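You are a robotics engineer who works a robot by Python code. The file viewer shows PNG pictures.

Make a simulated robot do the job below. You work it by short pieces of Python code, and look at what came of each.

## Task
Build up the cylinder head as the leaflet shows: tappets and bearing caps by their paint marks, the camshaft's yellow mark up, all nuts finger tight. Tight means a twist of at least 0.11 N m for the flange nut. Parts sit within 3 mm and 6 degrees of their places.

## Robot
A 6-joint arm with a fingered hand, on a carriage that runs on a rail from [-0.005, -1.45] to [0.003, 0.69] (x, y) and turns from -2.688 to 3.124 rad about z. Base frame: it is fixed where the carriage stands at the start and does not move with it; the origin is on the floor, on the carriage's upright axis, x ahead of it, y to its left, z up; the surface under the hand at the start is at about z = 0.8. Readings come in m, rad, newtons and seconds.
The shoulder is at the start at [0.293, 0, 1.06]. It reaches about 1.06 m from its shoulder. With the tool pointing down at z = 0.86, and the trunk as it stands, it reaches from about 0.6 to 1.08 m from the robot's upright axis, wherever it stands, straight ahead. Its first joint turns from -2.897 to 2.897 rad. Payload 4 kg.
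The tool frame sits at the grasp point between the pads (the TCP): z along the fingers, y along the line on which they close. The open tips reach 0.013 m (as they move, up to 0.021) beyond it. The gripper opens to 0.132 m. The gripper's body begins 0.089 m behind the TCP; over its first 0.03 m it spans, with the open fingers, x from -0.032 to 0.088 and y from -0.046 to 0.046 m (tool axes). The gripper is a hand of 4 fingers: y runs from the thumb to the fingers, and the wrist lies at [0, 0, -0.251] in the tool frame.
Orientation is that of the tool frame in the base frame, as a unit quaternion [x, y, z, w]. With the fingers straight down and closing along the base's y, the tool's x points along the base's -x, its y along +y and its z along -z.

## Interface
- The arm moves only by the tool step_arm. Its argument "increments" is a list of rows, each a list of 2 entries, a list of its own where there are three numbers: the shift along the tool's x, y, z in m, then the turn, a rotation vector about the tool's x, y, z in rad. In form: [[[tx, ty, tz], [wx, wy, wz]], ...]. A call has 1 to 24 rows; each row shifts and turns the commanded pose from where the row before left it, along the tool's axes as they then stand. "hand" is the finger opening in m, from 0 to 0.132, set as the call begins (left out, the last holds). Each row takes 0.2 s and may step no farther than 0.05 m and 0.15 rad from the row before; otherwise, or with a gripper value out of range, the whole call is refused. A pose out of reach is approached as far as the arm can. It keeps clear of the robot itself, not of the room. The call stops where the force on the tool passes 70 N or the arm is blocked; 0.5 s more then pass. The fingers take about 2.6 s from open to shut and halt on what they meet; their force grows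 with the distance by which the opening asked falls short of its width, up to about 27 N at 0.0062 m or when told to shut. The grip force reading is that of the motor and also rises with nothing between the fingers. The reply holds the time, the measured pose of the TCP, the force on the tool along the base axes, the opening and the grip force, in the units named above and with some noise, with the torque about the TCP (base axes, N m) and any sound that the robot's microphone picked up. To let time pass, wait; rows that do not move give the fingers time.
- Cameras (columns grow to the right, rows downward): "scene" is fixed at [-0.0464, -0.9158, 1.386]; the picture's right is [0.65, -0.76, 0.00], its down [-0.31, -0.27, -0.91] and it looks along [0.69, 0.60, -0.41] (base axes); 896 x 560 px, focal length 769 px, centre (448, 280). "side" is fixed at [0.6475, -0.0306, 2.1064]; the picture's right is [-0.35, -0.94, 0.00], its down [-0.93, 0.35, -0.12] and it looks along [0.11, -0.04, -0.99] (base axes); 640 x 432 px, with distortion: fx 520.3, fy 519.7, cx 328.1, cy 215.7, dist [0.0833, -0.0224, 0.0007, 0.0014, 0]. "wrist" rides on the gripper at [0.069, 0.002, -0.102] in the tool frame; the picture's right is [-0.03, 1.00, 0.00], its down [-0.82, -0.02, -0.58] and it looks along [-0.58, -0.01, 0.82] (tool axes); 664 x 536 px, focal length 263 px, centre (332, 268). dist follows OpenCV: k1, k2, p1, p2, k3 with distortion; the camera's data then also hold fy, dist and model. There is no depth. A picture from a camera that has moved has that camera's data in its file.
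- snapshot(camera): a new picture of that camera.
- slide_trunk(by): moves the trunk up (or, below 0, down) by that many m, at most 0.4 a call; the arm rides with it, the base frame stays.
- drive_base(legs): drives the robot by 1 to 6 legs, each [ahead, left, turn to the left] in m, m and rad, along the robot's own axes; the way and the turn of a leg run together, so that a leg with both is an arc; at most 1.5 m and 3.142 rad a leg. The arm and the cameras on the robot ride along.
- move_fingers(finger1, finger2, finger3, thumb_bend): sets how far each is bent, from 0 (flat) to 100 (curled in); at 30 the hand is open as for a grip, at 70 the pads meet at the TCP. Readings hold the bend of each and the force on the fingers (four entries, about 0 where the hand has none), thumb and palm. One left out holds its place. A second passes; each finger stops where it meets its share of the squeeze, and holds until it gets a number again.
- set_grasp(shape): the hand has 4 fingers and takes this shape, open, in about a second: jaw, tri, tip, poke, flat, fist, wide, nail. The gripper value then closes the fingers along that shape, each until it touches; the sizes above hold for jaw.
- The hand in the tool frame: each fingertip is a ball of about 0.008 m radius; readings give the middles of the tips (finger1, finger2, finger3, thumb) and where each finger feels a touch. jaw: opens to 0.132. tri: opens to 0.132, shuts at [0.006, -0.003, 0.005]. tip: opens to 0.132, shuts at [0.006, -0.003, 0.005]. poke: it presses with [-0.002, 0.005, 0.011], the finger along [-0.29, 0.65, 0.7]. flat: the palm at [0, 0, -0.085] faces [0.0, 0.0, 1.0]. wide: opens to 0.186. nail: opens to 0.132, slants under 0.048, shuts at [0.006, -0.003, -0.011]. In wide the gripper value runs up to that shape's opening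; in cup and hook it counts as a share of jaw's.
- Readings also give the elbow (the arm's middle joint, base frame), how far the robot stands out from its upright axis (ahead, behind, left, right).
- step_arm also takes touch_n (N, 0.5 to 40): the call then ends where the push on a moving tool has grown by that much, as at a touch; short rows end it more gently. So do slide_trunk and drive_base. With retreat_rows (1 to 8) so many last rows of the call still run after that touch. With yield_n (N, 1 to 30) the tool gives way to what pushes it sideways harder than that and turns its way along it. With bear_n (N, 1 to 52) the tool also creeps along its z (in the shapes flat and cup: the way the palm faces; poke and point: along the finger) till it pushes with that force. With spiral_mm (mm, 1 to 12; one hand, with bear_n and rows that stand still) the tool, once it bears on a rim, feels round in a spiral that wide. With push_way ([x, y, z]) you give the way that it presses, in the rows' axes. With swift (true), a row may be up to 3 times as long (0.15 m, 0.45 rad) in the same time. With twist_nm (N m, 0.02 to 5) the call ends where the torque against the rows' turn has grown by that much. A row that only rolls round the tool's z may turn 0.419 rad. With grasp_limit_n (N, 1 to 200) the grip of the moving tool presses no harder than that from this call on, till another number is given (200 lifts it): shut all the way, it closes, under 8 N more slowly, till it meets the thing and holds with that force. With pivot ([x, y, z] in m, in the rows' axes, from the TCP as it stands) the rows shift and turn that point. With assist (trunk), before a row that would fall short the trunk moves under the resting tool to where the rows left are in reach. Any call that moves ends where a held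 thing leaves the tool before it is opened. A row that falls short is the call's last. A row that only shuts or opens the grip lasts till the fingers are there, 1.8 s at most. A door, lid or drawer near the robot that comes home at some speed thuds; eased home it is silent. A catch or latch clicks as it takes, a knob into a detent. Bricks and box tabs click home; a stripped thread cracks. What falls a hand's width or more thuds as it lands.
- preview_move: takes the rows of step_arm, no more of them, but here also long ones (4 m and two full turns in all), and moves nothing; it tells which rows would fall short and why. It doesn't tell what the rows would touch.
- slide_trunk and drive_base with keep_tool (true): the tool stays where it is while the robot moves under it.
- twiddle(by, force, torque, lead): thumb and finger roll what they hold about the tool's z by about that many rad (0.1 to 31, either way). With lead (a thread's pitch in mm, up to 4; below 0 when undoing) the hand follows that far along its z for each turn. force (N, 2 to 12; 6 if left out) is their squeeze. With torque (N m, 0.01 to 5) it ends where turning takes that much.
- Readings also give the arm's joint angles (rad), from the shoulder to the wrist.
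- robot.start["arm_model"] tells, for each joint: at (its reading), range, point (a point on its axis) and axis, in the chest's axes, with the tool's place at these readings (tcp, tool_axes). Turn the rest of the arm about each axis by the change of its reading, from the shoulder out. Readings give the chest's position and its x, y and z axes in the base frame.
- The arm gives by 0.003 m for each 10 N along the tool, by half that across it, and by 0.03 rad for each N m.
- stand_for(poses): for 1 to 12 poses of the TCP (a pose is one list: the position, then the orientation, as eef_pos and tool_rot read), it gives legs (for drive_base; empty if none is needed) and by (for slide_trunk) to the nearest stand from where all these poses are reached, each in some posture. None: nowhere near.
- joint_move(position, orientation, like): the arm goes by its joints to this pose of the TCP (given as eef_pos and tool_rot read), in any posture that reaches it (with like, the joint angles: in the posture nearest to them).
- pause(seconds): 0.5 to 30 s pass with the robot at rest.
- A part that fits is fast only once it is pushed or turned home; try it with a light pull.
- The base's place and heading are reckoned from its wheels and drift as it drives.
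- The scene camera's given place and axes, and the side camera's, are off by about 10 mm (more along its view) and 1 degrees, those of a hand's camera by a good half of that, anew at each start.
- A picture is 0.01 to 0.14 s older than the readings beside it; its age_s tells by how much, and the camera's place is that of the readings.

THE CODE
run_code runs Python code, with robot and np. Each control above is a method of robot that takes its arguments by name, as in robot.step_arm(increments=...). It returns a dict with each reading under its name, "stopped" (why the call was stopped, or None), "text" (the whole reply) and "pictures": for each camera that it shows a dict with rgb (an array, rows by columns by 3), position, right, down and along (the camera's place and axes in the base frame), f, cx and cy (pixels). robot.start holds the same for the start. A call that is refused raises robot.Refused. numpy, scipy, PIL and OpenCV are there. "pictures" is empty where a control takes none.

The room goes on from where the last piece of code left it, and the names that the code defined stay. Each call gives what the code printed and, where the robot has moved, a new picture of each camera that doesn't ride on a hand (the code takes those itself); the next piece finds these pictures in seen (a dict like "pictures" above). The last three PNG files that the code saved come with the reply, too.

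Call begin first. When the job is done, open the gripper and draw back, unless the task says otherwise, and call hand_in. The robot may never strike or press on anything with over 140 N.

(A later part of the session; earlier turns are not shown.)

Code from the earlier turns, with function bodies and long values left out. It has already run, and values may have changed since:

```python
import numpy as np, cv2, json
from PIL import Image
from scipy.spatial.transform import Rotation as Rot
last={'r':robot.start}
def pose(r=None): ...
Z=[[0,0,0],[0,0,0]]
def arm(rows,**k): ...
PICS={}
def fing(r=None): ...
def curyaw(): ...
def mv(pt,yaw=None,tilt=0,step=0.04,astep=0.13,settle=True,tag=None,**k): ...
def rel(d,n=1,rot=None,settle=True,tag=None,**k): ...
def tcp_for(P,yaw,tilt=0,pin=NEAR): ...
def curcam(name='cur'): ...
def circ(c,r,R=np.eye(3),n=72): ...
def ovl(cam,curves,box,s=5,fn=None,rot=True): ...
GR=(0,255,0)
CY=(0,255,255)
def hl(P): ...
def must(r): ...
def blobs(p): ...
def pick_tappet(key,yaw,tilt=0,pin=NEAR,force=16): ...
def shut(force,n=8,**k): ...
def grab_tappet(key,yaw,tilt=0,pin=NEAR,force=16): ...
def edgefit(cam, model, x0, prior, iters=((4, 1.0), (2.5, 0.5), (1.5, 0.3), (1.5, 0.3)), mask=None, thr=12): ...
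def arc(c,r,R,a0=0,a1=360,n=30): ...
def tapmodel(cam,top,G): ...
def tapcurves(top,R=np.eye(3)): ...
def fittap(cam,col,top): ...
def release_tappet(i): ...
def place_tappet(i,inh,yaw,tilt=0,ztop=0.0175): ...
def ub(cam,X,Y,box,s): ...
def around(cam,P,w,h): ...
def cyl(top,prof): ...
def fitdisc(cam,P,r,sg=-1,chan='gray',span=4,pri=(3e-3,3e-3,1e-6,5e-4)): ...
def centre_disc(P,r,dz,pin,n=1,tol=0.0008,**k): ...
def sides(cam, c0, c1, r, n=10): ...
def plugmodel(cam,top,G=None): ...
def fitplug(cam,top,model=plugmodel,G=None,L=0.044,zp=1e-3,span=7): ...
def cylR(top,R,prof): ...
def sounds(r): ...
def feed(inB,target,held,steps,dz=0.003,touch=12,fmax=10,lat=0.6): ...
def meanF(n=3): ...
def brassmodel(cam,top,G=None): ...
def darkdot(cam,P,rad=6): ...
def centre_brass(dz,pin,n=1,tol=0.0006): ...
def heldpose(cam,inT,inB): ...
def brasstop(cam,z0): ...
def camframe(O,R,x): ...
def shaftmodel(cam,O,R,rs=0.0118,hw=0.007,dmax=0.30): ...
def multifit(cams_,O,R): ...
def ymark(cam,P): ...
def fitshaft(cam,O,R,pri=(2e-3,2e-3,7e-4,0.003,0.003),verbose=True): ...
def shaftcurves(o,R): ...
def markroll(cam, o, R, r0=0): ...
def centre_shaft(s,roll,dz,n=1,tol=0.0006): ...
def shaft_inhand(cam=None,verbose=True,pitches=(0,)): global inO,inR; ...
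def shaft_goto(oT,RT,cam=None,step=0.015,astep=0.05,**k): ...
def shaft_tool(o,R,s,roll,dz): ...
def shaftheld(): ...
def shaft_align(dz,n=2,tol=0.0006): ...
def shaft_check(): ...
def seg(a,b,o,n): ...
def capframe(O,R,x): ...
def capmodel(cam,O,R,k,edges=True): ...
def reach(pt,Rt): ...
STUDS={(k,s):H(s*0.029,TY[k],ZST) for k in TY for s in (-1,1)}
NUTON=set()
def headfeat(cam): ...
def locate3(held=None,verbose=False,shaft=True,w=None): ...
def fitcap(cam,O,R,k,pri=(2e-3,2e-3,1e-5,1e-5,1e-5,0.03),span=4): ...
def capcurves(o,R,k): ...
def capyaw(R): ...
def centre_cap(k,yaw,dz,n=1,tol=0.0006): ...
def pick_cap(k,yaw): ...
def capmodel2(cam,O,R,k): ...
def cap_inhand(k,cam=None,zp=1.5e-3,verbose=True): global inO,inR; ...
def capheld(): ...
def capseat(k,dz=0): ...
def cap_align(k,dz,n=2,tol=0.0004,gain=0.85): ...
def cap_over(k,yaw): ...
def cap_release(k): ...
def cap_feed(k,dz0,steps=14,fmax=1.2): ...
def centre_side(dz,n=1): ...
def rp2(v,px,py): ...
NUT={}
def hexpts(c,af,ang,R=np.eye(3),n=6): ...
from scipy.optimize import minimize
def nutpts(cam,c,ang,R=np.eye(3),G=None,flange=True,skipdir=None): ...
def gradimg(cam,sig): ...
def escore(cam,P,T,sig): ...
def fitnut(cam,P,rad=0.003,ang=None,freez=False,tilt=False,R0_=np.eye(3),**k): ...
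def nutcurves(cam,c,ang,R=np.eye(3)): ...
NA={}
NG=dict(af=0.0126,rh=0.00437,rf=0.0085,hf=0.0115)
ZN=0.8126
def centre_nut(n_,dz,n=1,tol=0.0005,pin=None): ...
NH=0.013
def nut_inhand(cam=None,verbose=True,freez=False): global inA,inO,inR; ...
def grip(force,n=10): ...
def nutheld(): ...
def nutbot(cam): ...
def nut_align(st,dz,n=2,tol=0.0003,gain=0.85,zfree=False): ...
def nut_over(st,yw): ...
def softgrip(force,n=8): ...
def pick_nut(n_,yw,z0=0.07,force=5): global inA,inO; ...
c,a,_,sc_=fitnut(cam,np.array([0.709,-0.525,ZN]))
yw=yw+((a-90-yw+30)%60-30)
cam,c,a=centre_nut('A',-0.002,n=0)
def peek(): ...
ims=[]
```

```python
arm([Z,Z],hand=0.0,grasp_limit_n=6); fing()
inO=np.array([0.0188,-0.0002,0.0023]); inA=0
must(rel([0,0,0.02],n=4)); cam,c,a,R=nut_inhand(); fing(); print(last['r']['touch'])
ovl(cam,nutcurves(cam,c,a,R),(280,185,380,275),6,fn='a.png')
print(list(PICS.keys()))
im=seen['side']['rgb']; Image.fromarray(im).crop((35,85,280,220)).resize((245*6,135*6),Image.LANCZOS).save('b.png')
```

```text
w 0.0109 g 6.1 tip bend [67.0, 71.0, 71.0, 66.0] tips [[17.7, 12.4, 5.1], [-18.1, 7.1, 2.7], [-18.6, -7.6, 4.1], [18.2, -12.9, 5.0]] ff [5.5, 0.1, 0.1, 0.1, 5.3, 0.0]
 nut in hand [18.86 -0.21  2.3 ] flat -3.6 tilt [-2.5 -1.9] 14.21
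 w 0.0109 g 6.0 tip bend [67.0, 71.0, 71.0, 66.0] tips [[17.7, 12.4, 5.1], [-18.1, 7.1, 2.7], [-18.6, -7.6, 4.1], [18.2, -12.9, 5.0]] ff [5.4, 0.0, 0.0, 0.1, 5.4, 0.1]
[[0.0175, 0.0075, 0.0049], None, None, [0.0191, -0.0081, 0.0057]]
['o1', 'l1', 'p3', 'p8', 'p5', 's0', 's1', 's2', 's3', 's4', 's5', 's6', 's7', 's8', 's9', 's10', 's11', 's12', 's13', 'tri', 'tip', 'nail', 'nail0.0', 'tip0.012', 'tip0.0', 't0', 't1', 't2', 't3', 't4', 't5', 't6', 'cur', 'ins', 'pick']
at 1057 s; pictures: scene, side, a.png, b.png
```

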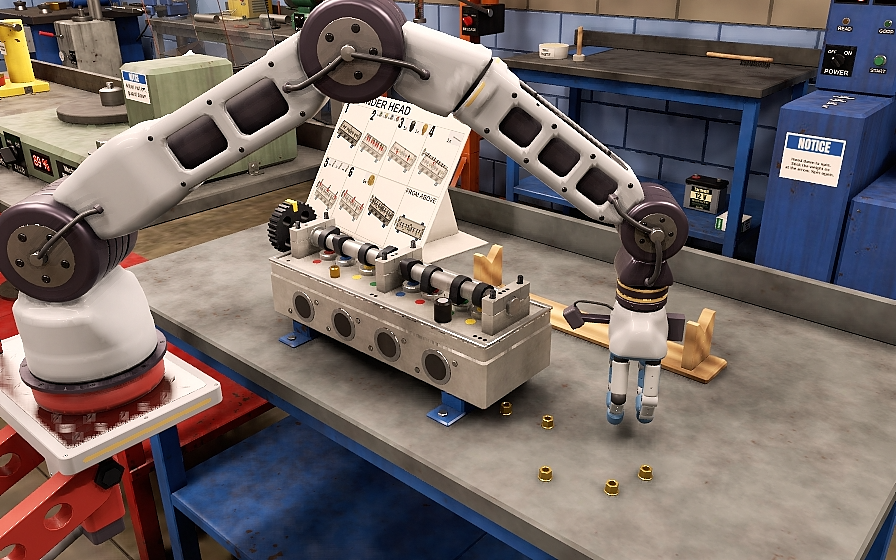

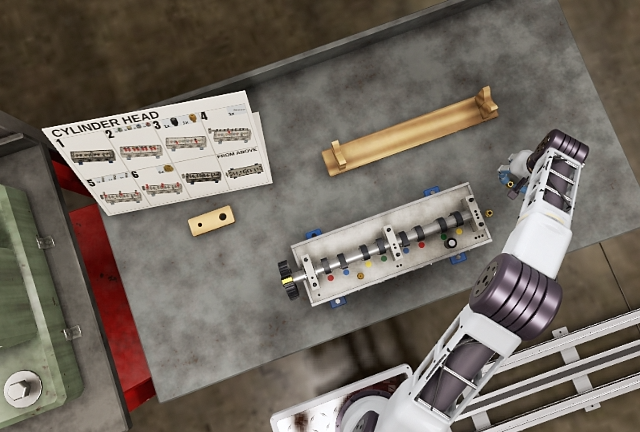

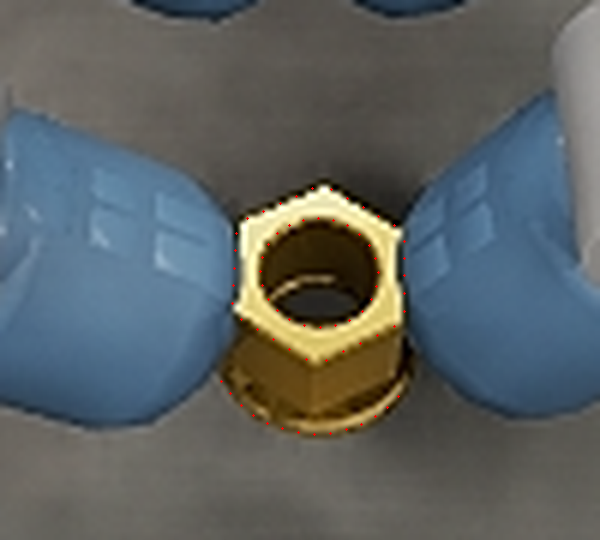

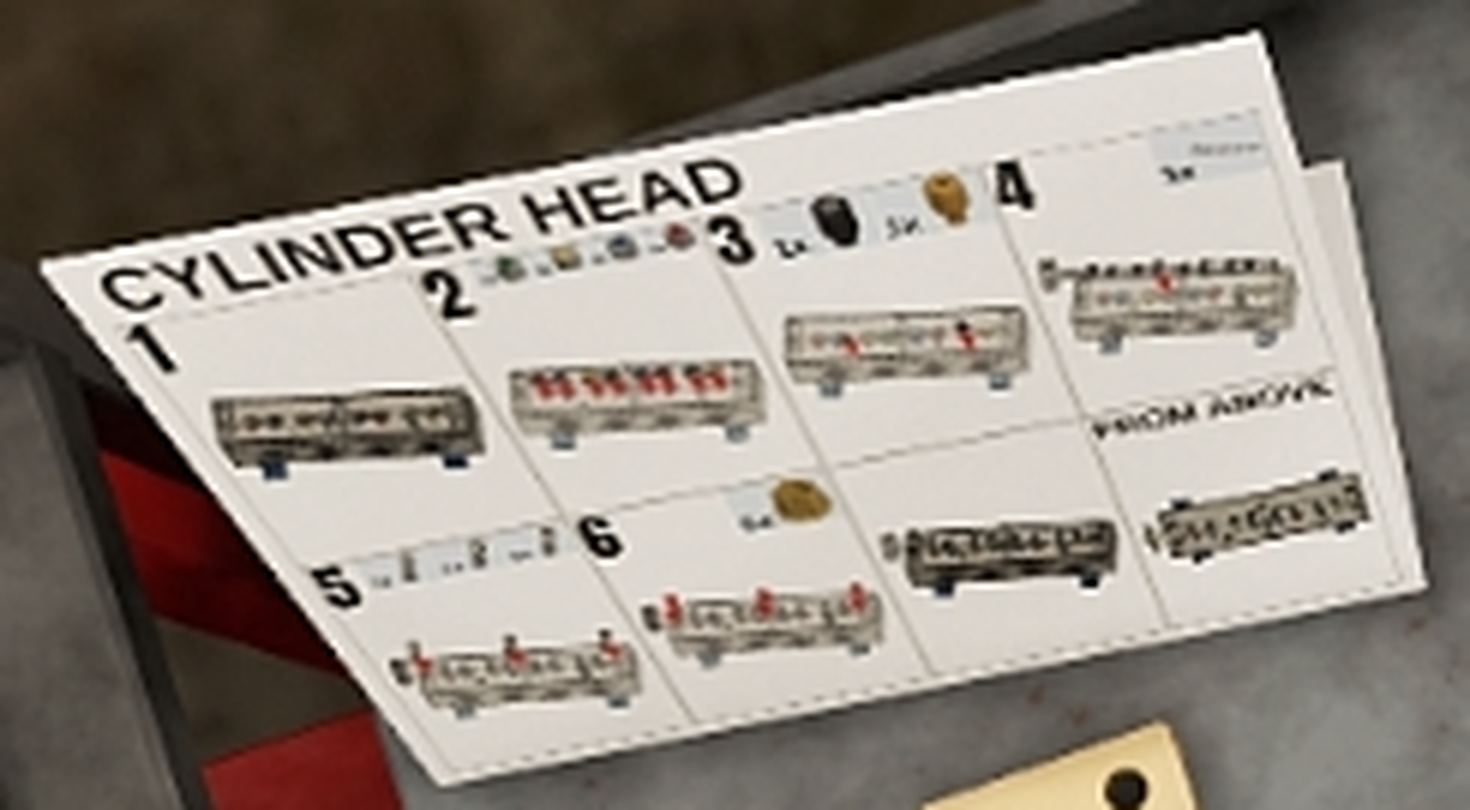

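```python
inU=np.array([0,0,1.0]); inO=cam['tR'].T@(c-cam['tp']); inA=-2
def nutheld(): return np.vstack([circ(inO,0.008,np.eye(3)),circ(inO+inU*NH,0.009,np.eye(3))])
def nutbot(cam): return cam['tp']+cam['tR']@(inO+inU*NH)
def nut_align(st,dz,n=2,tol=0.0003,gain=0.85,zfree=False):
    for i in range(n+1):
        cam=locate3(held=nutheld()); e=STUDS[st]+[0,0,dz]-nutbot(cam); up=-cam['tR']@inU; print(' nut err',np.round(e*1000,2),np.round(np.degrees(up[:2]),2),cam['n'])
        if zfree: e[2]=0
        if (np.linalg.norm(e[:2])<tol and abs(e[2])<0.001) or i==n: break
        rel(e*gain)
    return cam
def nut_over(st,yw):
    p,R=pose(); must(rel([0,0,1.04-p[2]],n=6,settle=False))
    must(mv(tcp_for(STUDS[st]+[0,0,0.055],yw,0,inO),yw,0)); nut_inhand(); nut_align(st,0.02,n=1); nut_align(st,0.007,n=1); return nut_align(st,0.003,n=3)
print(STUDS)
st=(3,-1)
cam=nut_over(st,-90); fing()
cam2,c,a,R=nut_inhand(cam)
cv=nutcurves(cam,c,a,R)+[(circ(STUDS[st],0.004,np.eye(3)),GR),(circ(STUDS[st]-[0,0,0.0098],0.004,np.eye(3)),CY),(circ(STUDS[(3,1)],0.004,np.eye(3)),GR)]
ovl(cam,cv,(200,160,460,300),5,fn='a.png'); Image.fromarray(cam['rgb'][::-1,::-1]).save('b.png')
```

```text
{(1, -1): array([0.6414, 0.0126, 0.9767]), (1, 1): array([0.6994, 0.0123, 0.9767]), (2, -1): array([ 0.6405, -0.1824,  0.9767]), (2, 1): array([ 0.6985, -0.1827,  0.9767]), (3, -1): array([ 0.6396, -0.3774,  0.9767]), (3, 1): array([ 0.6976, -0.3777,  0.9767])}
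 nut in hand [17.32 -0.17  2.29] flat 3.8 tilt [-3.7  1.5] 10.96
 nut err [  0.63   0.26 -23.81] [ 0.07 -0.31] (112, 183, 0.33)
 nut err [-0.45 -0.68 -3.44] [ 0.1  -0.41] (96, 173, 0.34)
 nut err [ -0.45  -0.69 -16.44] [ 0.1  -0.41] (102, 169, 0.35)
 nut err [-0.22 -0.33 -2.8 ] [ 0.09 -0.27] (96, 154, 0.3)
 nut err [-0.21 -0.32 -6.85] [ 0.09 -0.27] (101, 159, 0.29)
 nut err [-0.02 -0.22  0.67] [ 0.05 -0.31] (99, 141, 0.25)
 w 0.0111 g 5.8 tip bend [68.0, 71.0, 71.0, 66.0] tips [[18.0, 11.6, 3.6], [-18.1, 7.1, 2.7], [-18.6, -7.6, 4.1], [18.8, -13.0, 6.0]] ff [4.5, 0.1, 0.0, 0.1, 4.5, 0.0]
 nut in hand [17.31 -0.16  2.29] flat 3.8 tilt [-1.8  0.7] 12.39
at 1062 s; pictures: scene, side, a.png, b.png
```

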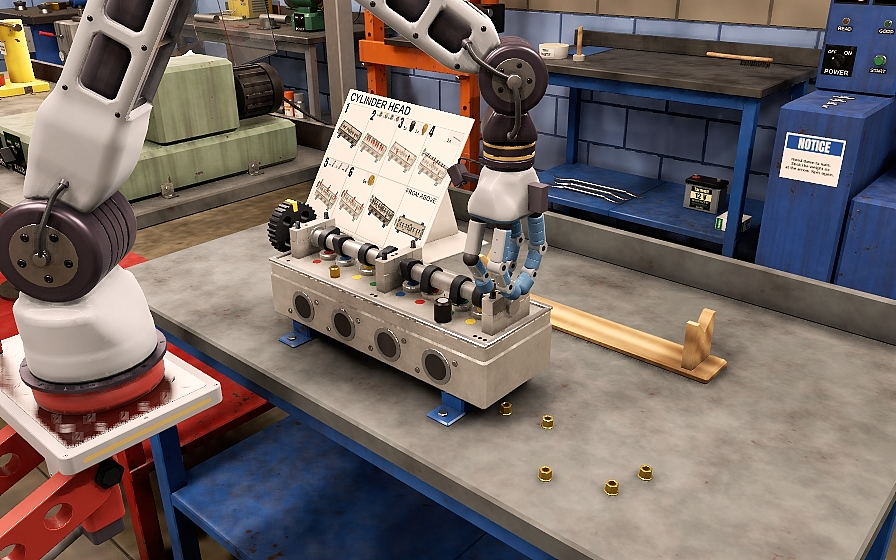

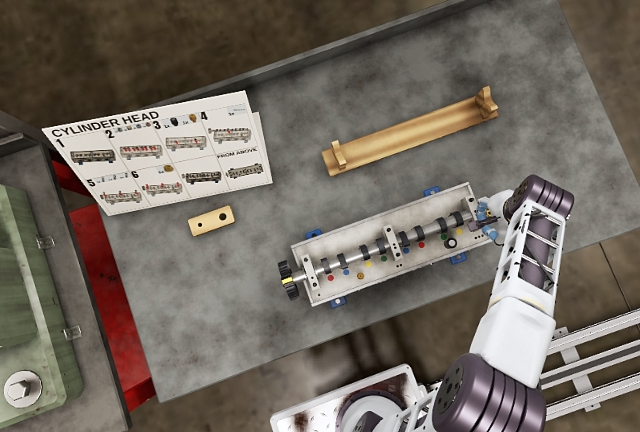

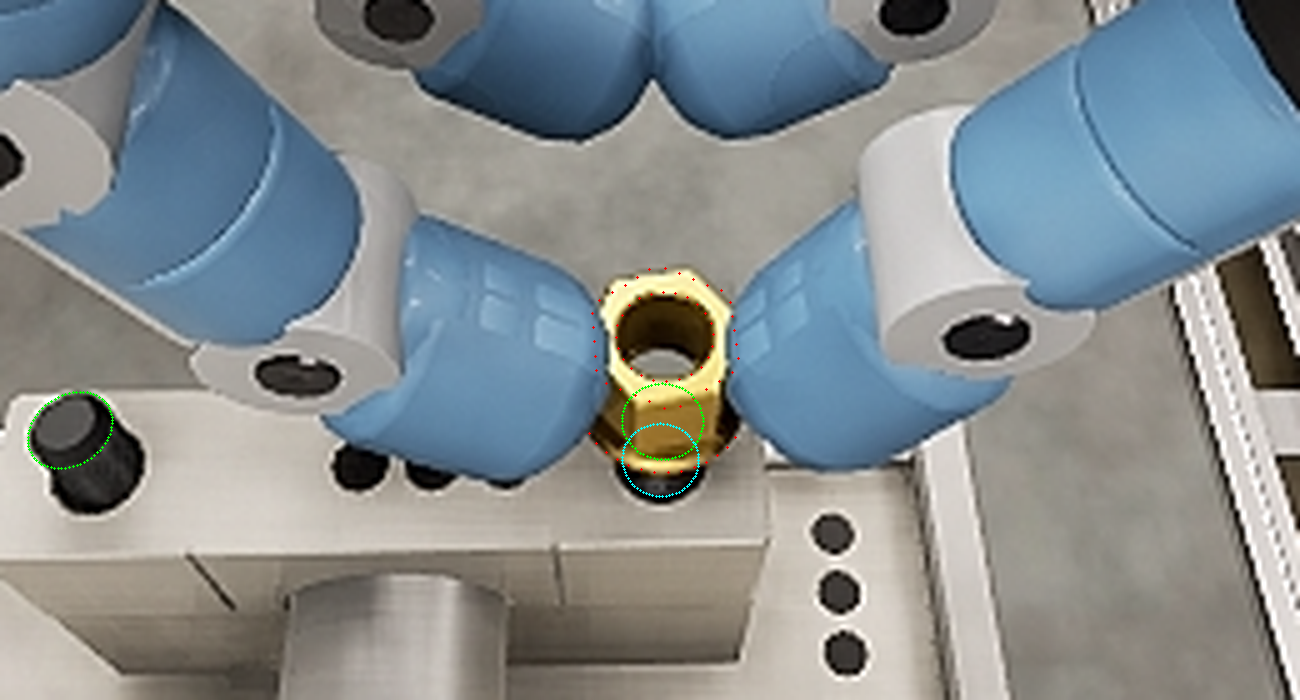

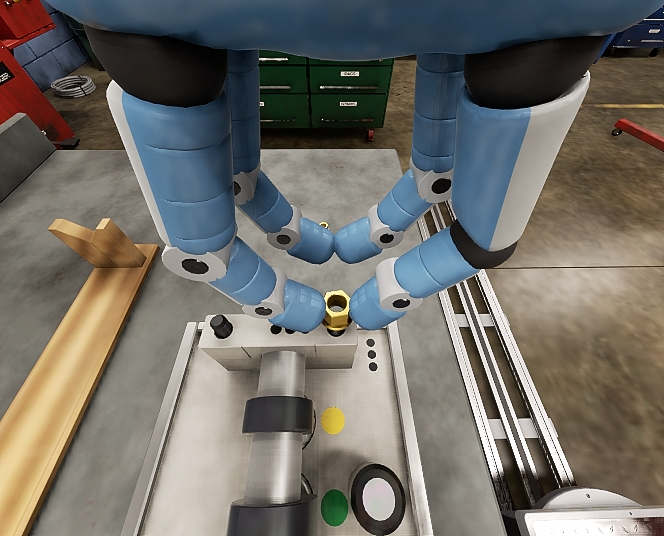

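```python
print(last['r']['touch'])
O=cam['tp']+cam['tR']@inO
for fz in (False,True):
    c,a,R,sc_=fitnut(cam,O,rad=0.0025,tilt=True,freez=fz,skipdir=cam['tR'][:,1])
    ya=np.degrees(np.arctan2(cam['tR'][1,1],cam['tR'][0,1]))
    print(np.round(cam['tR'].T@(c-cam['tp'])*1000,2),(a-ya+30)%60-30,np.degrees(Rot.from_matrix(R).as_rotvec()),sc_, 'bot',np.round((c-R[:,2]*NH-STUDS[st])*1000,2))
i1=ovl(cam,nutcurves(cam,c,a,R),(295,195,360,260),10); i2=ovl(cam,[],(295,195,360,260),10)
Image.fromarray(np.hstack([i1,i2])).save('a.png'); print(NG)
```

```text
[[0.0172, 0.0063, 0.0037], None, None, [0.0197, -0.0066, 0.0046]]
[17.31 -0.12  2.29] -28.245122609750226 [-1.6505  0.7679  0.    ] 13.78 bot [-0.06 -1.78  2.34]
[17.36 -0.13  2.18] -28.24665871734026 [-1.6702  0.7329  0.    ] 13.78 bot [-0.06 -1.73  2.45]
{'af': 0.0126, 'rh': 0.00437, 'rf': 0.0085, 'hf': 0.0115}
at 1062 s; pictures: a.png
```

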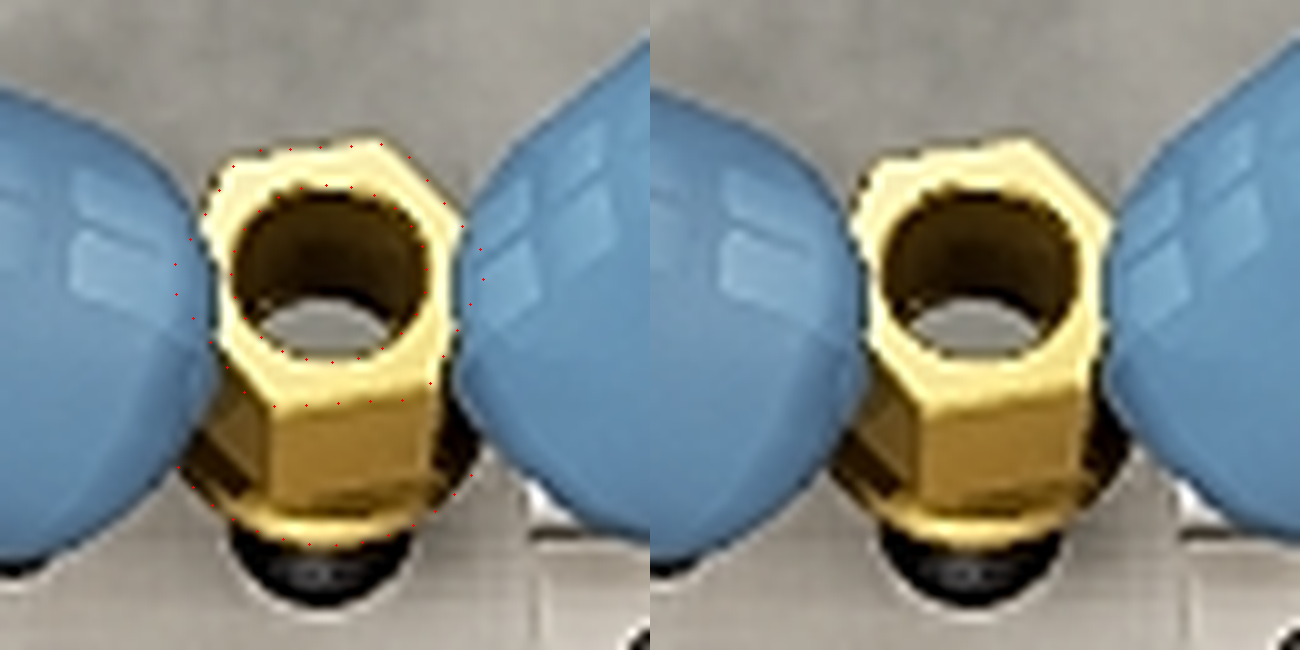

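```python
inO=np.array([0.01731,-0.00012,0.0023]); inA=-28.2
cam=nut_align(st,0.002,n=3); cam2,c,a,R=nut_inhand(cam); print(meanF())
def lower(n,step=0.0007,tn=2.0):
    p,R=pose(); r=arm([[list(R.T@[0,0,-step]),[0,0,0]]]*n+[Z],touch_n=tn); 
    cam=locate3(held=nutheld()); print(' stop',bool(r['stopped']),'bot',np.round((nutbot(cam)-STUDS[st])*1000,2),'F',meanF(),sounds(r)); return cam
cam=lower(10); cam2,c,a,R=nut_inhand(cam,freez=False); fing()
cv=nutcurves(cam,c,a,R)+[(circ(STUDS[st]-[0,0,0.0098],0.004,np.eye(3)),CY),(circ(STUDS[(3,1)],0.004,np.eye(3)),GR)]
ovl(cam,cv,(270,175,390,275),8,fn='a.png');
```

```text
nut err [-0.13  1.33 -0.38] [ 0.05 -0.31] (92, 136, 0.23)
 nut err [ 0.62  0.57 -0.14] [ 0.1 -0.3] (93, 135, 0.24)
 nut err [ 0.58  0.62 -0.21] [ 0.13 -0.35] (88, 137, 0.24)
 nut err [-0.19 -0.91  0.13] [ 0.11 -0.28] (92, 136, 0.24)
 nut in hand [17.23 -0.18  2.3 ] flat -20.3 tilt [-1.4 -0.1] 13.77
[-0.44 -0.06 -0.22]
 stop True bot [ 0.39  0.41 -4.56] F [-0.11  0.35  0.58] []
 nut in hand [17.25 -0.55  2.3 ] flat -28.3 tilt [-3.3  1.7] 12.88
 w 0.011 g 5.9 tip bend [68.0, 71.0, 71.0, 66.0] tips [[18.0, 11.6, 3.6], [-18.1, 7.1, 2.7], [-18.6, -7.6, 4.1], [18.8, -13.0, 6.0]] ff [4.5, 0.0, 0.0, 0.0, 5.2, 0.0]
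at 1068 s; pictures: scene, side, a.png
```

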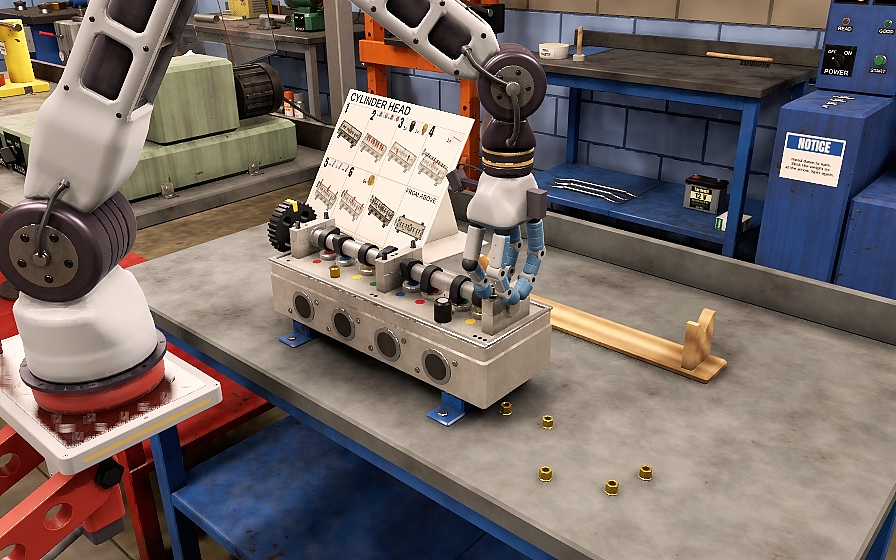

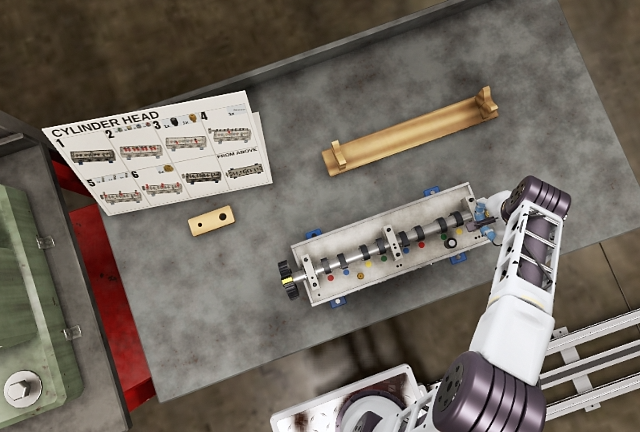

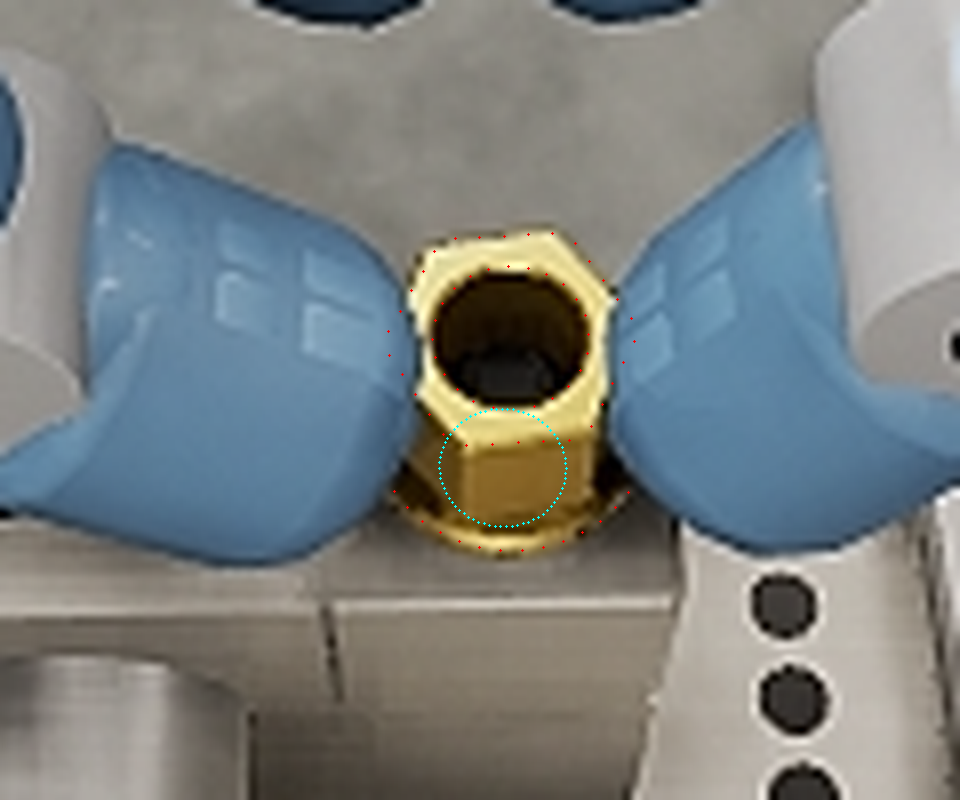

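```python
cam=lower(6,0.0005,3.0); fing(); print(last['r']['touch'])
cam2,c,a,R=nut_inhand(cam,freez=True); print(last['r']['text'])
```

```text
stop True bot [ 0.01  0.56 -4.19] F [-0.29  0.01  1.97] []
 w 0.0094 g 5.6 tip bend [68.0, 71.0, 71.0, 67.0] tips [[18.0, 12.3, 5.0], [-18.1, 7.1, 2.7], [-18.6, -7.6, 4.1], [18.8, -13.0, 6.0]] ff [5.4, 0.1, 0.1, 0.0, 5.3, 0.0]
[[0.0185, 0.0069, 0.0047], None, None, [0.019, -0.0067, 0.0049]]
 nut in hand [16.39 -0.11  4.26] flat -18.9 tilt [-2.   0.2] 12.73
time: 1070.5
eef_pos: [0.6396, -0.3945, 0.9889]
tool_rot: [0.708, 0.706, 0.001, -0.002]
wrist_force: [-0.3, 0.3, 2.5]
mean force: [-0.29, 0.01, 1.97]
torque: [0.01, 0.0, 0.03]
width: 0.0094
grasp_force: 5.6
shape: tip
bend: [68.0, 71.0, 71.0, 67.0]
finger forces: [5.4, 0.1, 0.1, 0.0, 5.3, 0.0]
fingertips: [[0.018, 0.0123, 0.005], [-0.0181, 0.0071, 0.0027], [-0.0186, -0.0076, 0.0041], [0.0188, -0.013, 0.006]]
touch: [[0.0185, 0.0069, 0.0047], -, -, [0.019, -0.0067, 0.0049]]
joint angles: [0.852, 0.403, 0.0, 1.817, 0.002, 0.927, -0.85]
elbow: [0.4252, -0.1539, 1.4325]
joints allow a turn about the tool's z of: [3.84, -2.094]
trunk travel left (down, up): [-0.375, 0.253]
robot x, y, heading: [-0.0019, 0.0001, -0.002]
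stands out: [0.702, 0.3, 0.92, 1.681]
chest position: [0.2934, 0.0017, 1.0596]
chest axes: [[1.0, 0.0, 0.0], [0.0, 1.0, 0.0], [0.0, 0.0, 1.0]]
at 1071 s; pictures: scene, side
```

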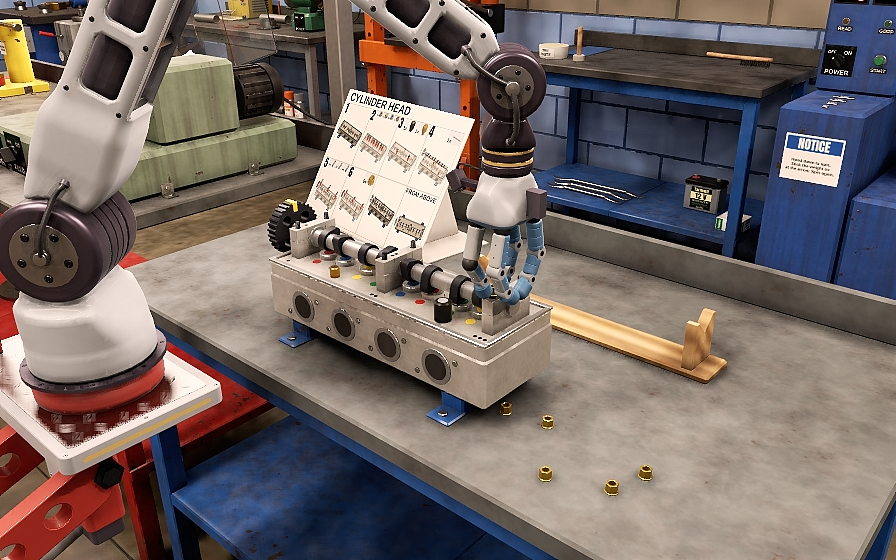

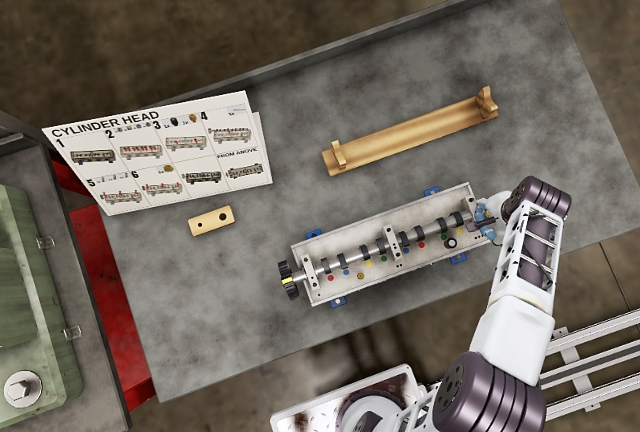

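```python
def axtorque(r,piv):
    p,R=pose(r); F=np.array(r.get('mean force',r['wrist_force'])); T=np.array(r['torque']); d=R@piv
    return (T-np.cross(d,np.array(r['wrist_force'])))[2]
def turn(deg,piv,dz=0.0,step=0.14,tail=1,**k):
    p,R=pose(); n=int(np.ceil(abs(np.radians(deg))/step)); ax=R.T@np.array([0,0,-1.0])
    rows=[[list(map(float,ax*dz/n)),list(map(float,ax*np.radians(deg)/n))]]*n+[Z]*tail
    r=arm(rows,pivot=list(map(float,piv)),**k)
    return r
def rep(r,piv,held=True):
    cam=locate3(held=nutheld()); sp=cam['tR'].T@(STUDS[st]-cam['tp'])
    print(' yaw',round(curyaw(),1),'stud in tool',np.round(sp*1000,2),'F',r['wrist_force'],'T',r['torque'],'Tax',round(axtorque(r,piv),3),'ff',r['finger forces'][0],r['finger forces'][4],'w',r['width'],r['stopped'],sounds(r),cam['n'])
    return cam,sp
sp=cam['tR'].T@(STUDS[st]-cam['tp']); print(sp)
piv=np.array([sp[0],sp[1],0.005]); ims=[]
for i in range(3):
    r=turn(60,piv,bear_n=2); cam,sp=rep(r,piv); ims.append(ovl(cam,[],(280,180,380,280),5))
    if r['stopped'] or np.hypot(*r['wrist_force'][:2])>7: break
Image.fromarray(np.hstack(ims)).save('a.png'); print(r['text'])
```

```text
[ 0.0168 -0.0001  0.0111]
 yaw -150.0 stud in tool [16.58 -0.61 10.12] F [-1.3, 1.0, 2.5] T [0.04, -0.03, 0.03] Tax 0.004 ff 4.9 6.3 w 0.0102 None [] (107, 144, 0.24)
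 yaw -210.3 stud in tool [15.65 -0.65 10.32] F [-0.1, 1.2, 1.0] T [0.0, 0.03, 0.04] Tax 0.023 ff 4.9 5.5 w 0.0095 None [] (80, 119, 0.26)
 yaw -270.2 stud in tool [15.94  0.37  9.07] F [-0.8, -0.1, 0.6] T [-0.04, 0.02, -0.02] Tax -0.007 ff 5.6 4.8 w 0.0099 None [] (62, 87, 0.23)
time: 1076.6
eef_pos: [0.6394, -0.3612, 0.9854]
tool_rot: [-0.706, 0.708, -0.006, -0.002]
wrist_force: [-0.8, -0.1, 0.6]
torque: [-0.04, 0.02, -0.02]
width: 0.0099
grasp_force: 6.2
shape: tip
bend: [67.0, 71.0, 71.0, 67.0]
finger forces: [5.6, 0.1, 0.0, 0.1, 4.8, 0.0]
fingertips: [[0.0182, 0.0133, 0.0044], [-0.0181, 0.0071, 0.0027], [-0.0186, -0.0076, 0.0041], [0.0179, -0.0122, 0.0044]]
touch: [[0.0171, 0.0062, 0.0049], -, -, [0.0188, -0.0074, 0.0051]]
joint angles: [0.803, 0.346, 0.0, 1.911, -0.005, 0.871, 2.346]
elbow: [0.4173, -0.1302, 1.4419]
joints allow a turn about the tool's z of: [0.524, -5.236]
trunk travel left (down, up): [-0.375, 0.253]
robot x, y, heading: [-0.0019, 0.0001, -0.002]
stands out: [0.701, 0.3, 0.92, 1.681]
chest position: [0.2934, 0.0017, 1.0595]
chest axes: [[1.0, -0.0001, 0.0], [0.0001, 1.0, 0.0], [0.0, 0.0, 1.0]]
at 1077 s; pictures: scene, side, a.png
```

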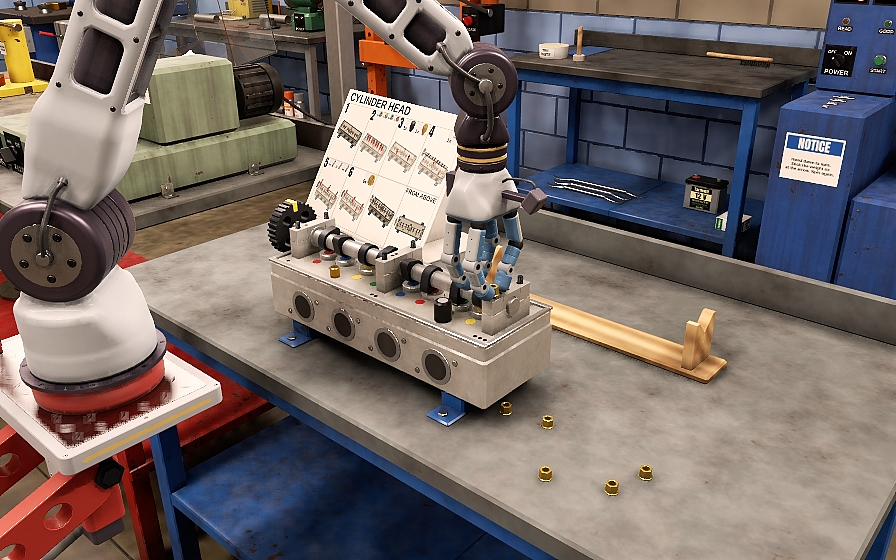

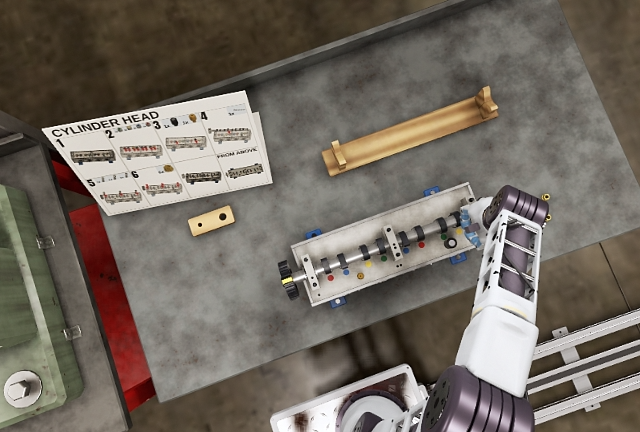

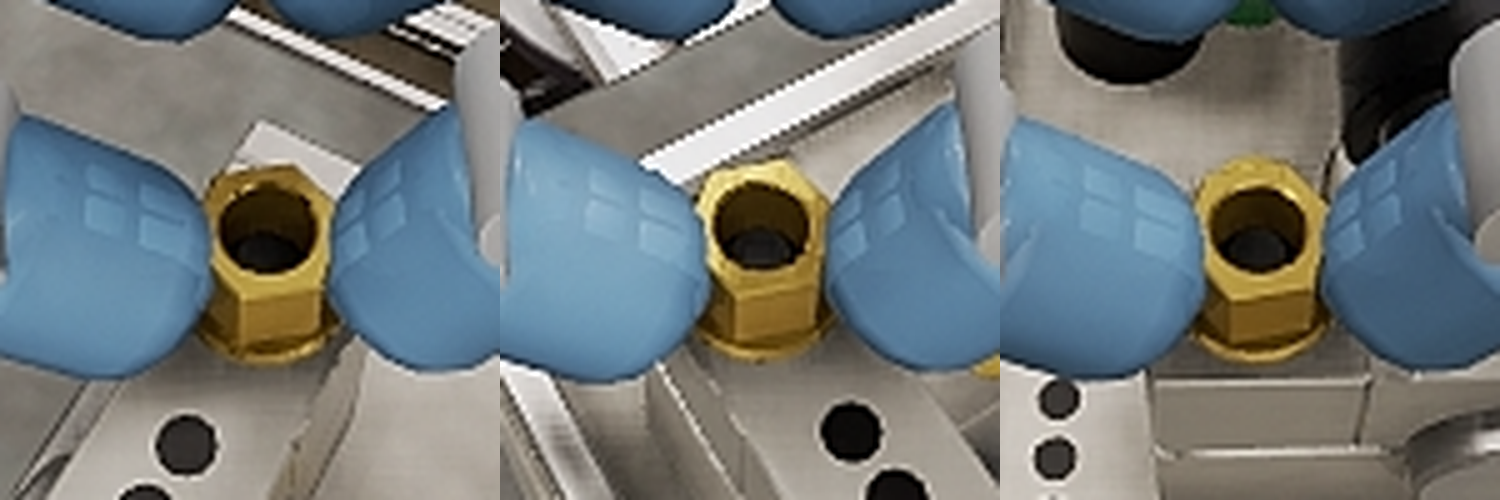

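```python
NUTON.add(st)
def seatP(st): return STUDS[st]+[0,0,-0.0098+NH]
def nutstate(cam,st,skip=False):
    P=seatP(st); k=dict(skipdir=cam['tR'][:,1]) if skip else {}
    cands=sorted([(escore(cam,*nutpts(cam,P+[0,0,z],a,**k),1.0),z,a) for z in np.arange(-0.002,0.0091,0.001) for a in range(0,60,10)],reverse=True)
    best=None
    for _,z,a in cands[:3]:
        lat=np.cross([0,0,1.],P-cam['position']); lat/=np.linalg.norm(lat)
        f=lambda x:-escore(cam,*nutpts(cam,P+[0,0,x[0]*1e-3]+lat*x[2]*1e-3,x[1]*6,**k),0.7)
        x0=np.array([z*1000,a/6,0]); s=minimize(f,x0,method='Nelder-Mead',options=dict(initial_simplex=np.vstack([x0,x0+0.4*np.eye(3)]),xatol=0.02,fatol=1e-3))
        if best is None or s.fun<best.fun: best=s
    x=best.x; c=P+[0,0,x[0]*1e-3]+lat*x[2]*1e-3
    print('  nut gap %.2f mm ang %.1f lat %.2f score %.1f'%(x[0],(x[1]*6)%60,x[2],-best.fun)); return c,(x[1]*6)%60
r=arm([Z,Z],hand=0.024); fing()
r=must(turn(-180,piv)); cam,sp=rep(r,piv); c,a=nutstate(cam,st)
cv=nutcurves(cam,c,a)+[(circ(STUDS[st],0.0028,np.eye(3)),CY),(circ(STUDS[(3,1)],0.004,np.eye(3)),GR)]
ovl(cam,cv,(270,175,390,275),8,fn='a.png');
```

```text
w 0.0242 g 0.1 tip bend [63.0, 63.0, 63.0, 63.0] tips [[18.6, 20.4, 5.7], [-18.4, 18.9, 4.8], [-17.7, -19.1, 4.0], [18.3, -20.7, 5.1]] ff [0.1, 0.1, 0.0, 0.1, 0.1, 0.0]
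 yaw -90.2 stud in tool [16.87 -0.55  9.31] F [0.6, 0.5, -1.1] T [0.04, 0.02, 0.0] Tax 0.01 ff 0.0 0.0 w 0.0243 None [] (92, 128, 0.22)
  nut gap 3.63 mm ang 41.0 lat 0.04 score 12.4
at 1083 s; pictures: scene, side, a.png
```

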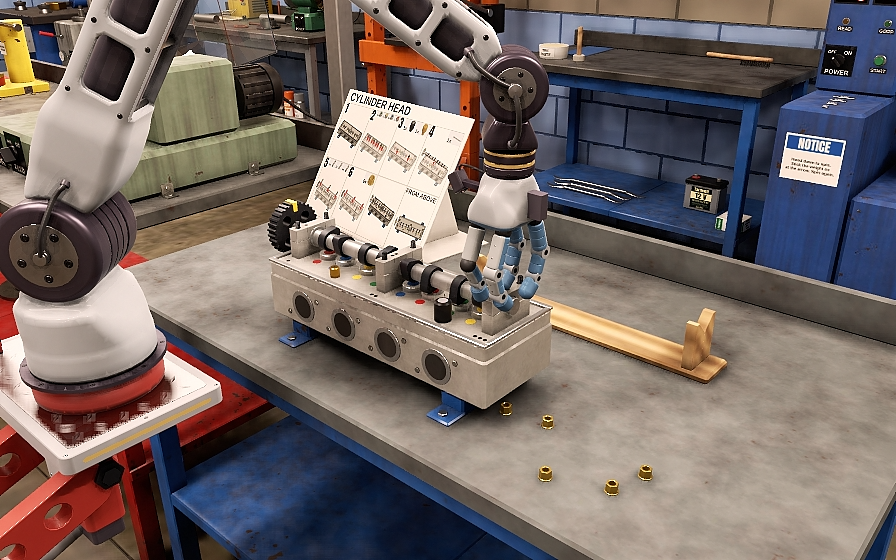

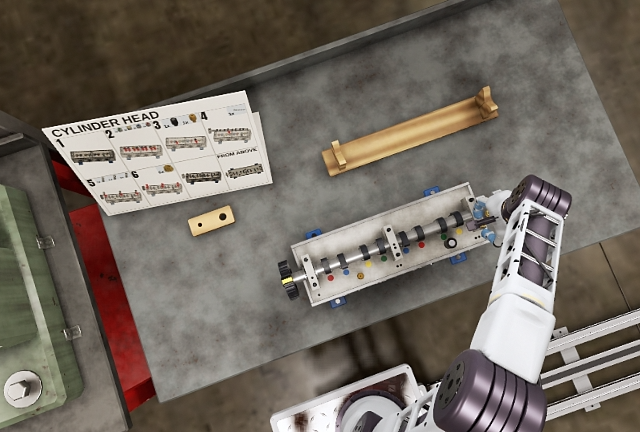

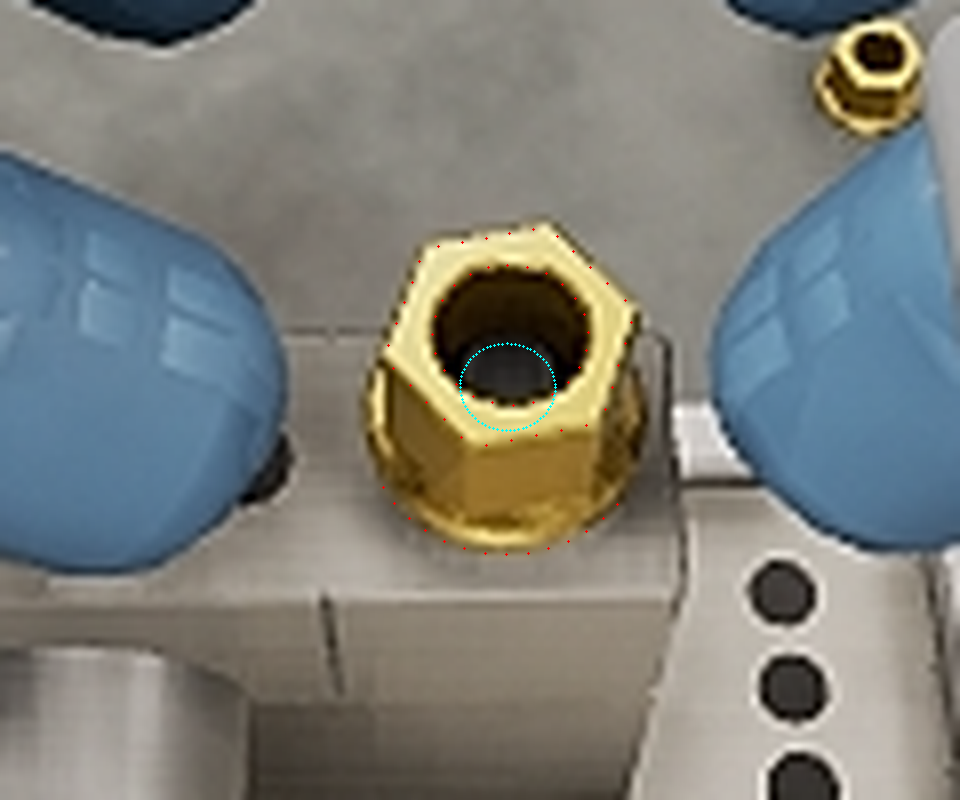

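```python
PV=np.array([0.0182,-0.0002,0.005])
def regrip(st,yw_near,ztop=0.003,force=6,n=2,tol=0.0005):
    # hand is open around the nut: square the pinch on it, centre, close
    cam=locate3(held=nutheld()); c,a=nutstate(cam,st)
    yw=yw_near+((a+30-90-yw_near+30)%60-30); d=curyaw()-yw
    if abs(d)>2: must(turn(d,PV))
    for i in range(n+1):
        cam=locate3(held=nutheld()); P=np.array([*STUDS[st][:2],c[2]]); e=P-(cam['tp']+cam['tR']@np.array([PV[0],PV[1],ztop]))
        up=-cam['tR'][:,2]; print('  centre err',np.round(e*1000,2),'tilt',np.round(np.degrees(up[:2]),2),'yaw',round(curyaw(),1))
        if (np.linalg.norm(e[:2])<tol and abs(e[2])<0.0006) or i==n: break
        rel(e*0.8,touch_n=5)
    r=arm([Z,Z],hand=0.015,grasp_limit_n=force); r=softgrip(force); print('  grip',r['finger forces'],r['width'],r['wrist_force'],r['touch'])
    sp=cam['tR'].T@(STUDS[st]-cam['tp']); return np.array([sp[0],sp[1],0.005]),c,a
piv,c,a=regrip(st,-90); ims=[]
for i in range(3):
    r=turn(60,piv,bear_n=1.5,twist_nm=0.08); cam,sp=rep(r,piv); ims.append(ovl(cam,[],(280,180,380,280),5))
    if r['stopped'] or np.hypot(*r['wrist_force'][:2])>7: break
Image.fromarray(np.hstack(ims)).save('a.png')
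```

```text
nut gap 3.66 mm ang 40.9 lat 0.04 score 12.3
  centre err [-0.72 -1.27  0.28] tilt [ 0.53 -0.72] yaw -79.0
  centre err [ 0.01 -0.63  0.38] tilt [ 0.55 -0.79] yaw -79.0
  centre err [0.14 0.93 0.18] tilt [ 0.55 -0.79] yaw -79.0
  grip [4.8, 0.0, 0.0, 0.1, 4.7, 0.1] 0.006 [-0.4, -0.1, -0.9] [[0.0182, 0.0066, 0.0052], None, None, [0.0185, -0.0062, 0.0054]]
 yaw -139.1 stud in tool [18.65 -0.04  8.51] F [0.9, -0.4, 2.2] T [0.04, -0.03, 0.01] Tax 0.027 ff 5.9 5.4 w 0.0052 None [] (84, 130, 0.34)
 yaw -199.1 stud in tool [18.38 -0.26  8.53] F [0.4, -1.0, 0.7] T [0.0, -0.01, -0.03] Tax -0.015 ff 6.0 4.8 w 0.0053 None [] (106, 143, 0.24)
 yaw -259.3 stud in tool [18.39  0.15  7.36] F [-0.7, -0.8, 0.7] T [-0.01, 0.0, 0.01] Tax 0.026 ff 5.7 5.2 w 0.0054 None [] (70, 115, 0.31)
at 1094 s; pictures: scene, side, a.png
```

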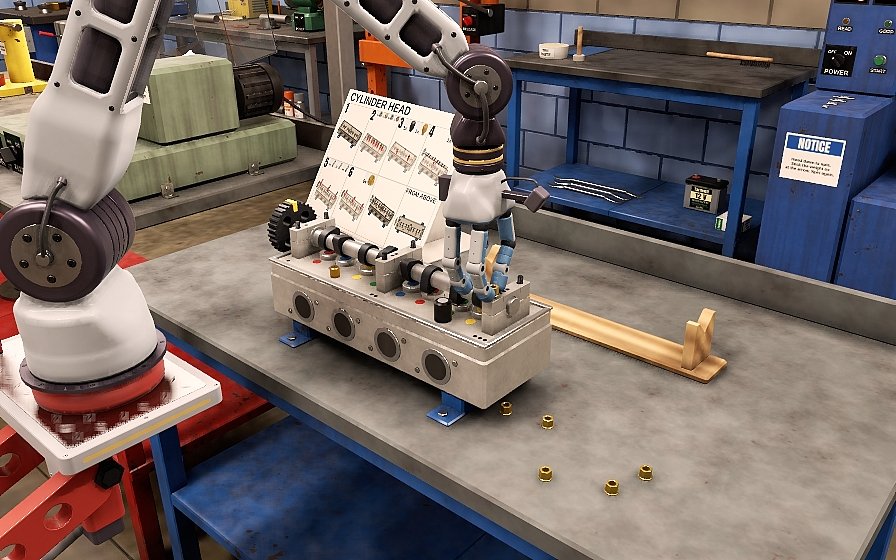

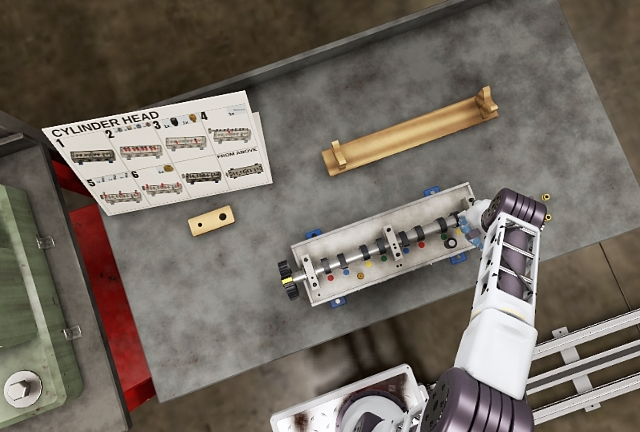

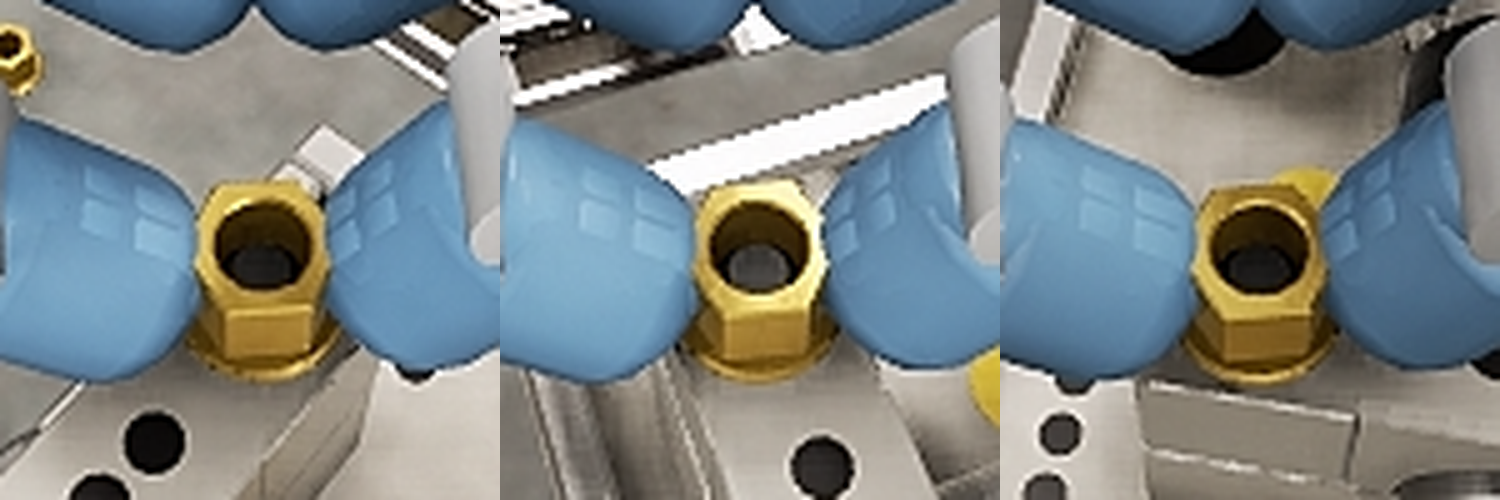

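```python
def level(cam):
    dn=cam['tR'][:,2]; w=np.cross(dn,[0,0,-1.0])
    if np.linalg.norm(w)>np.radians(0.5):
        p,R=pose(); arm([[[0,0,0],list(map(float,R.T@w))],Z],pivot=list(map(float,PV)))
def back(yw):
    r=arm([Z,Z],hand=0.024); 
    if max(r['finger forces'])>1: r=arm([Z,Z])
    r=must(turn(curyaw()-yw,PV)); level(locate3(held=nutheld()))
back(-80)
piv,c,a=regrip(st,-90); ims=[]
for i in range(3):
    r=turn(60,piv,bear_n=1.5,twist_nm=0.08); cam,sp=rep(r,piv); ims.append(ovl(cam,[],(280,180,380,280),5))
    if r['stopped'] or np.hypot(*r['wrist_force'][:2])>7: break
Image.fromarray(np.hstack(ims)).save('a.png')
```

```text
nut gap 3.13 mm ang 45.6 lat -0.01 score 12.5
  centre err [-0.47 -1.04  1.84] tilt [-0.07  0.03] yaw -74.5
  centre err [ 0.22 -0.38  0.96] tilt [-0.11  0.06] yaw -74.6
  centre err [-0.35  0.34 -0.31] tilt [-0.09  0.07] yaw -74.6
  grip [5.7, 0.0, 0.0, 0.0, 6.8, 0.0] 0.0047 [-1.9, -1.2, -0.3] [[0.0181, 0.0057, 0.0049], None, None, [0.0185, -0.0067, 0.006]]
 yaw -134.6 stud in tool [18.78 -0.49  9.48] F [0.0, 0.9, 1.3] T [-0.03, 0.03, 0.03] Tax 0.019 ff 6.2 7.2 w 0.0049 None [] (79, 125, 0.28)
 yaw -194.4 stud in tool [18.4  -0.98  8.76] F [-0.3, 2.3, -0.4] T [0.03, -0.01, 0.04] Tax -0.001 ff 5.2 7.4 w 0.005 None [] (115, 161, 0.26)
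 yaw -254.5 stud in tool [18.2  -0.37  7.46] F [2.0, 0.9, 1.4] T [-0.03, -0.03, 0.05] Tax 0.009 ff 5.7 7.8 w 0.0049 None [] (61, 102, 0.33)
at 1112 s; pictures: scene, side, a.png
```

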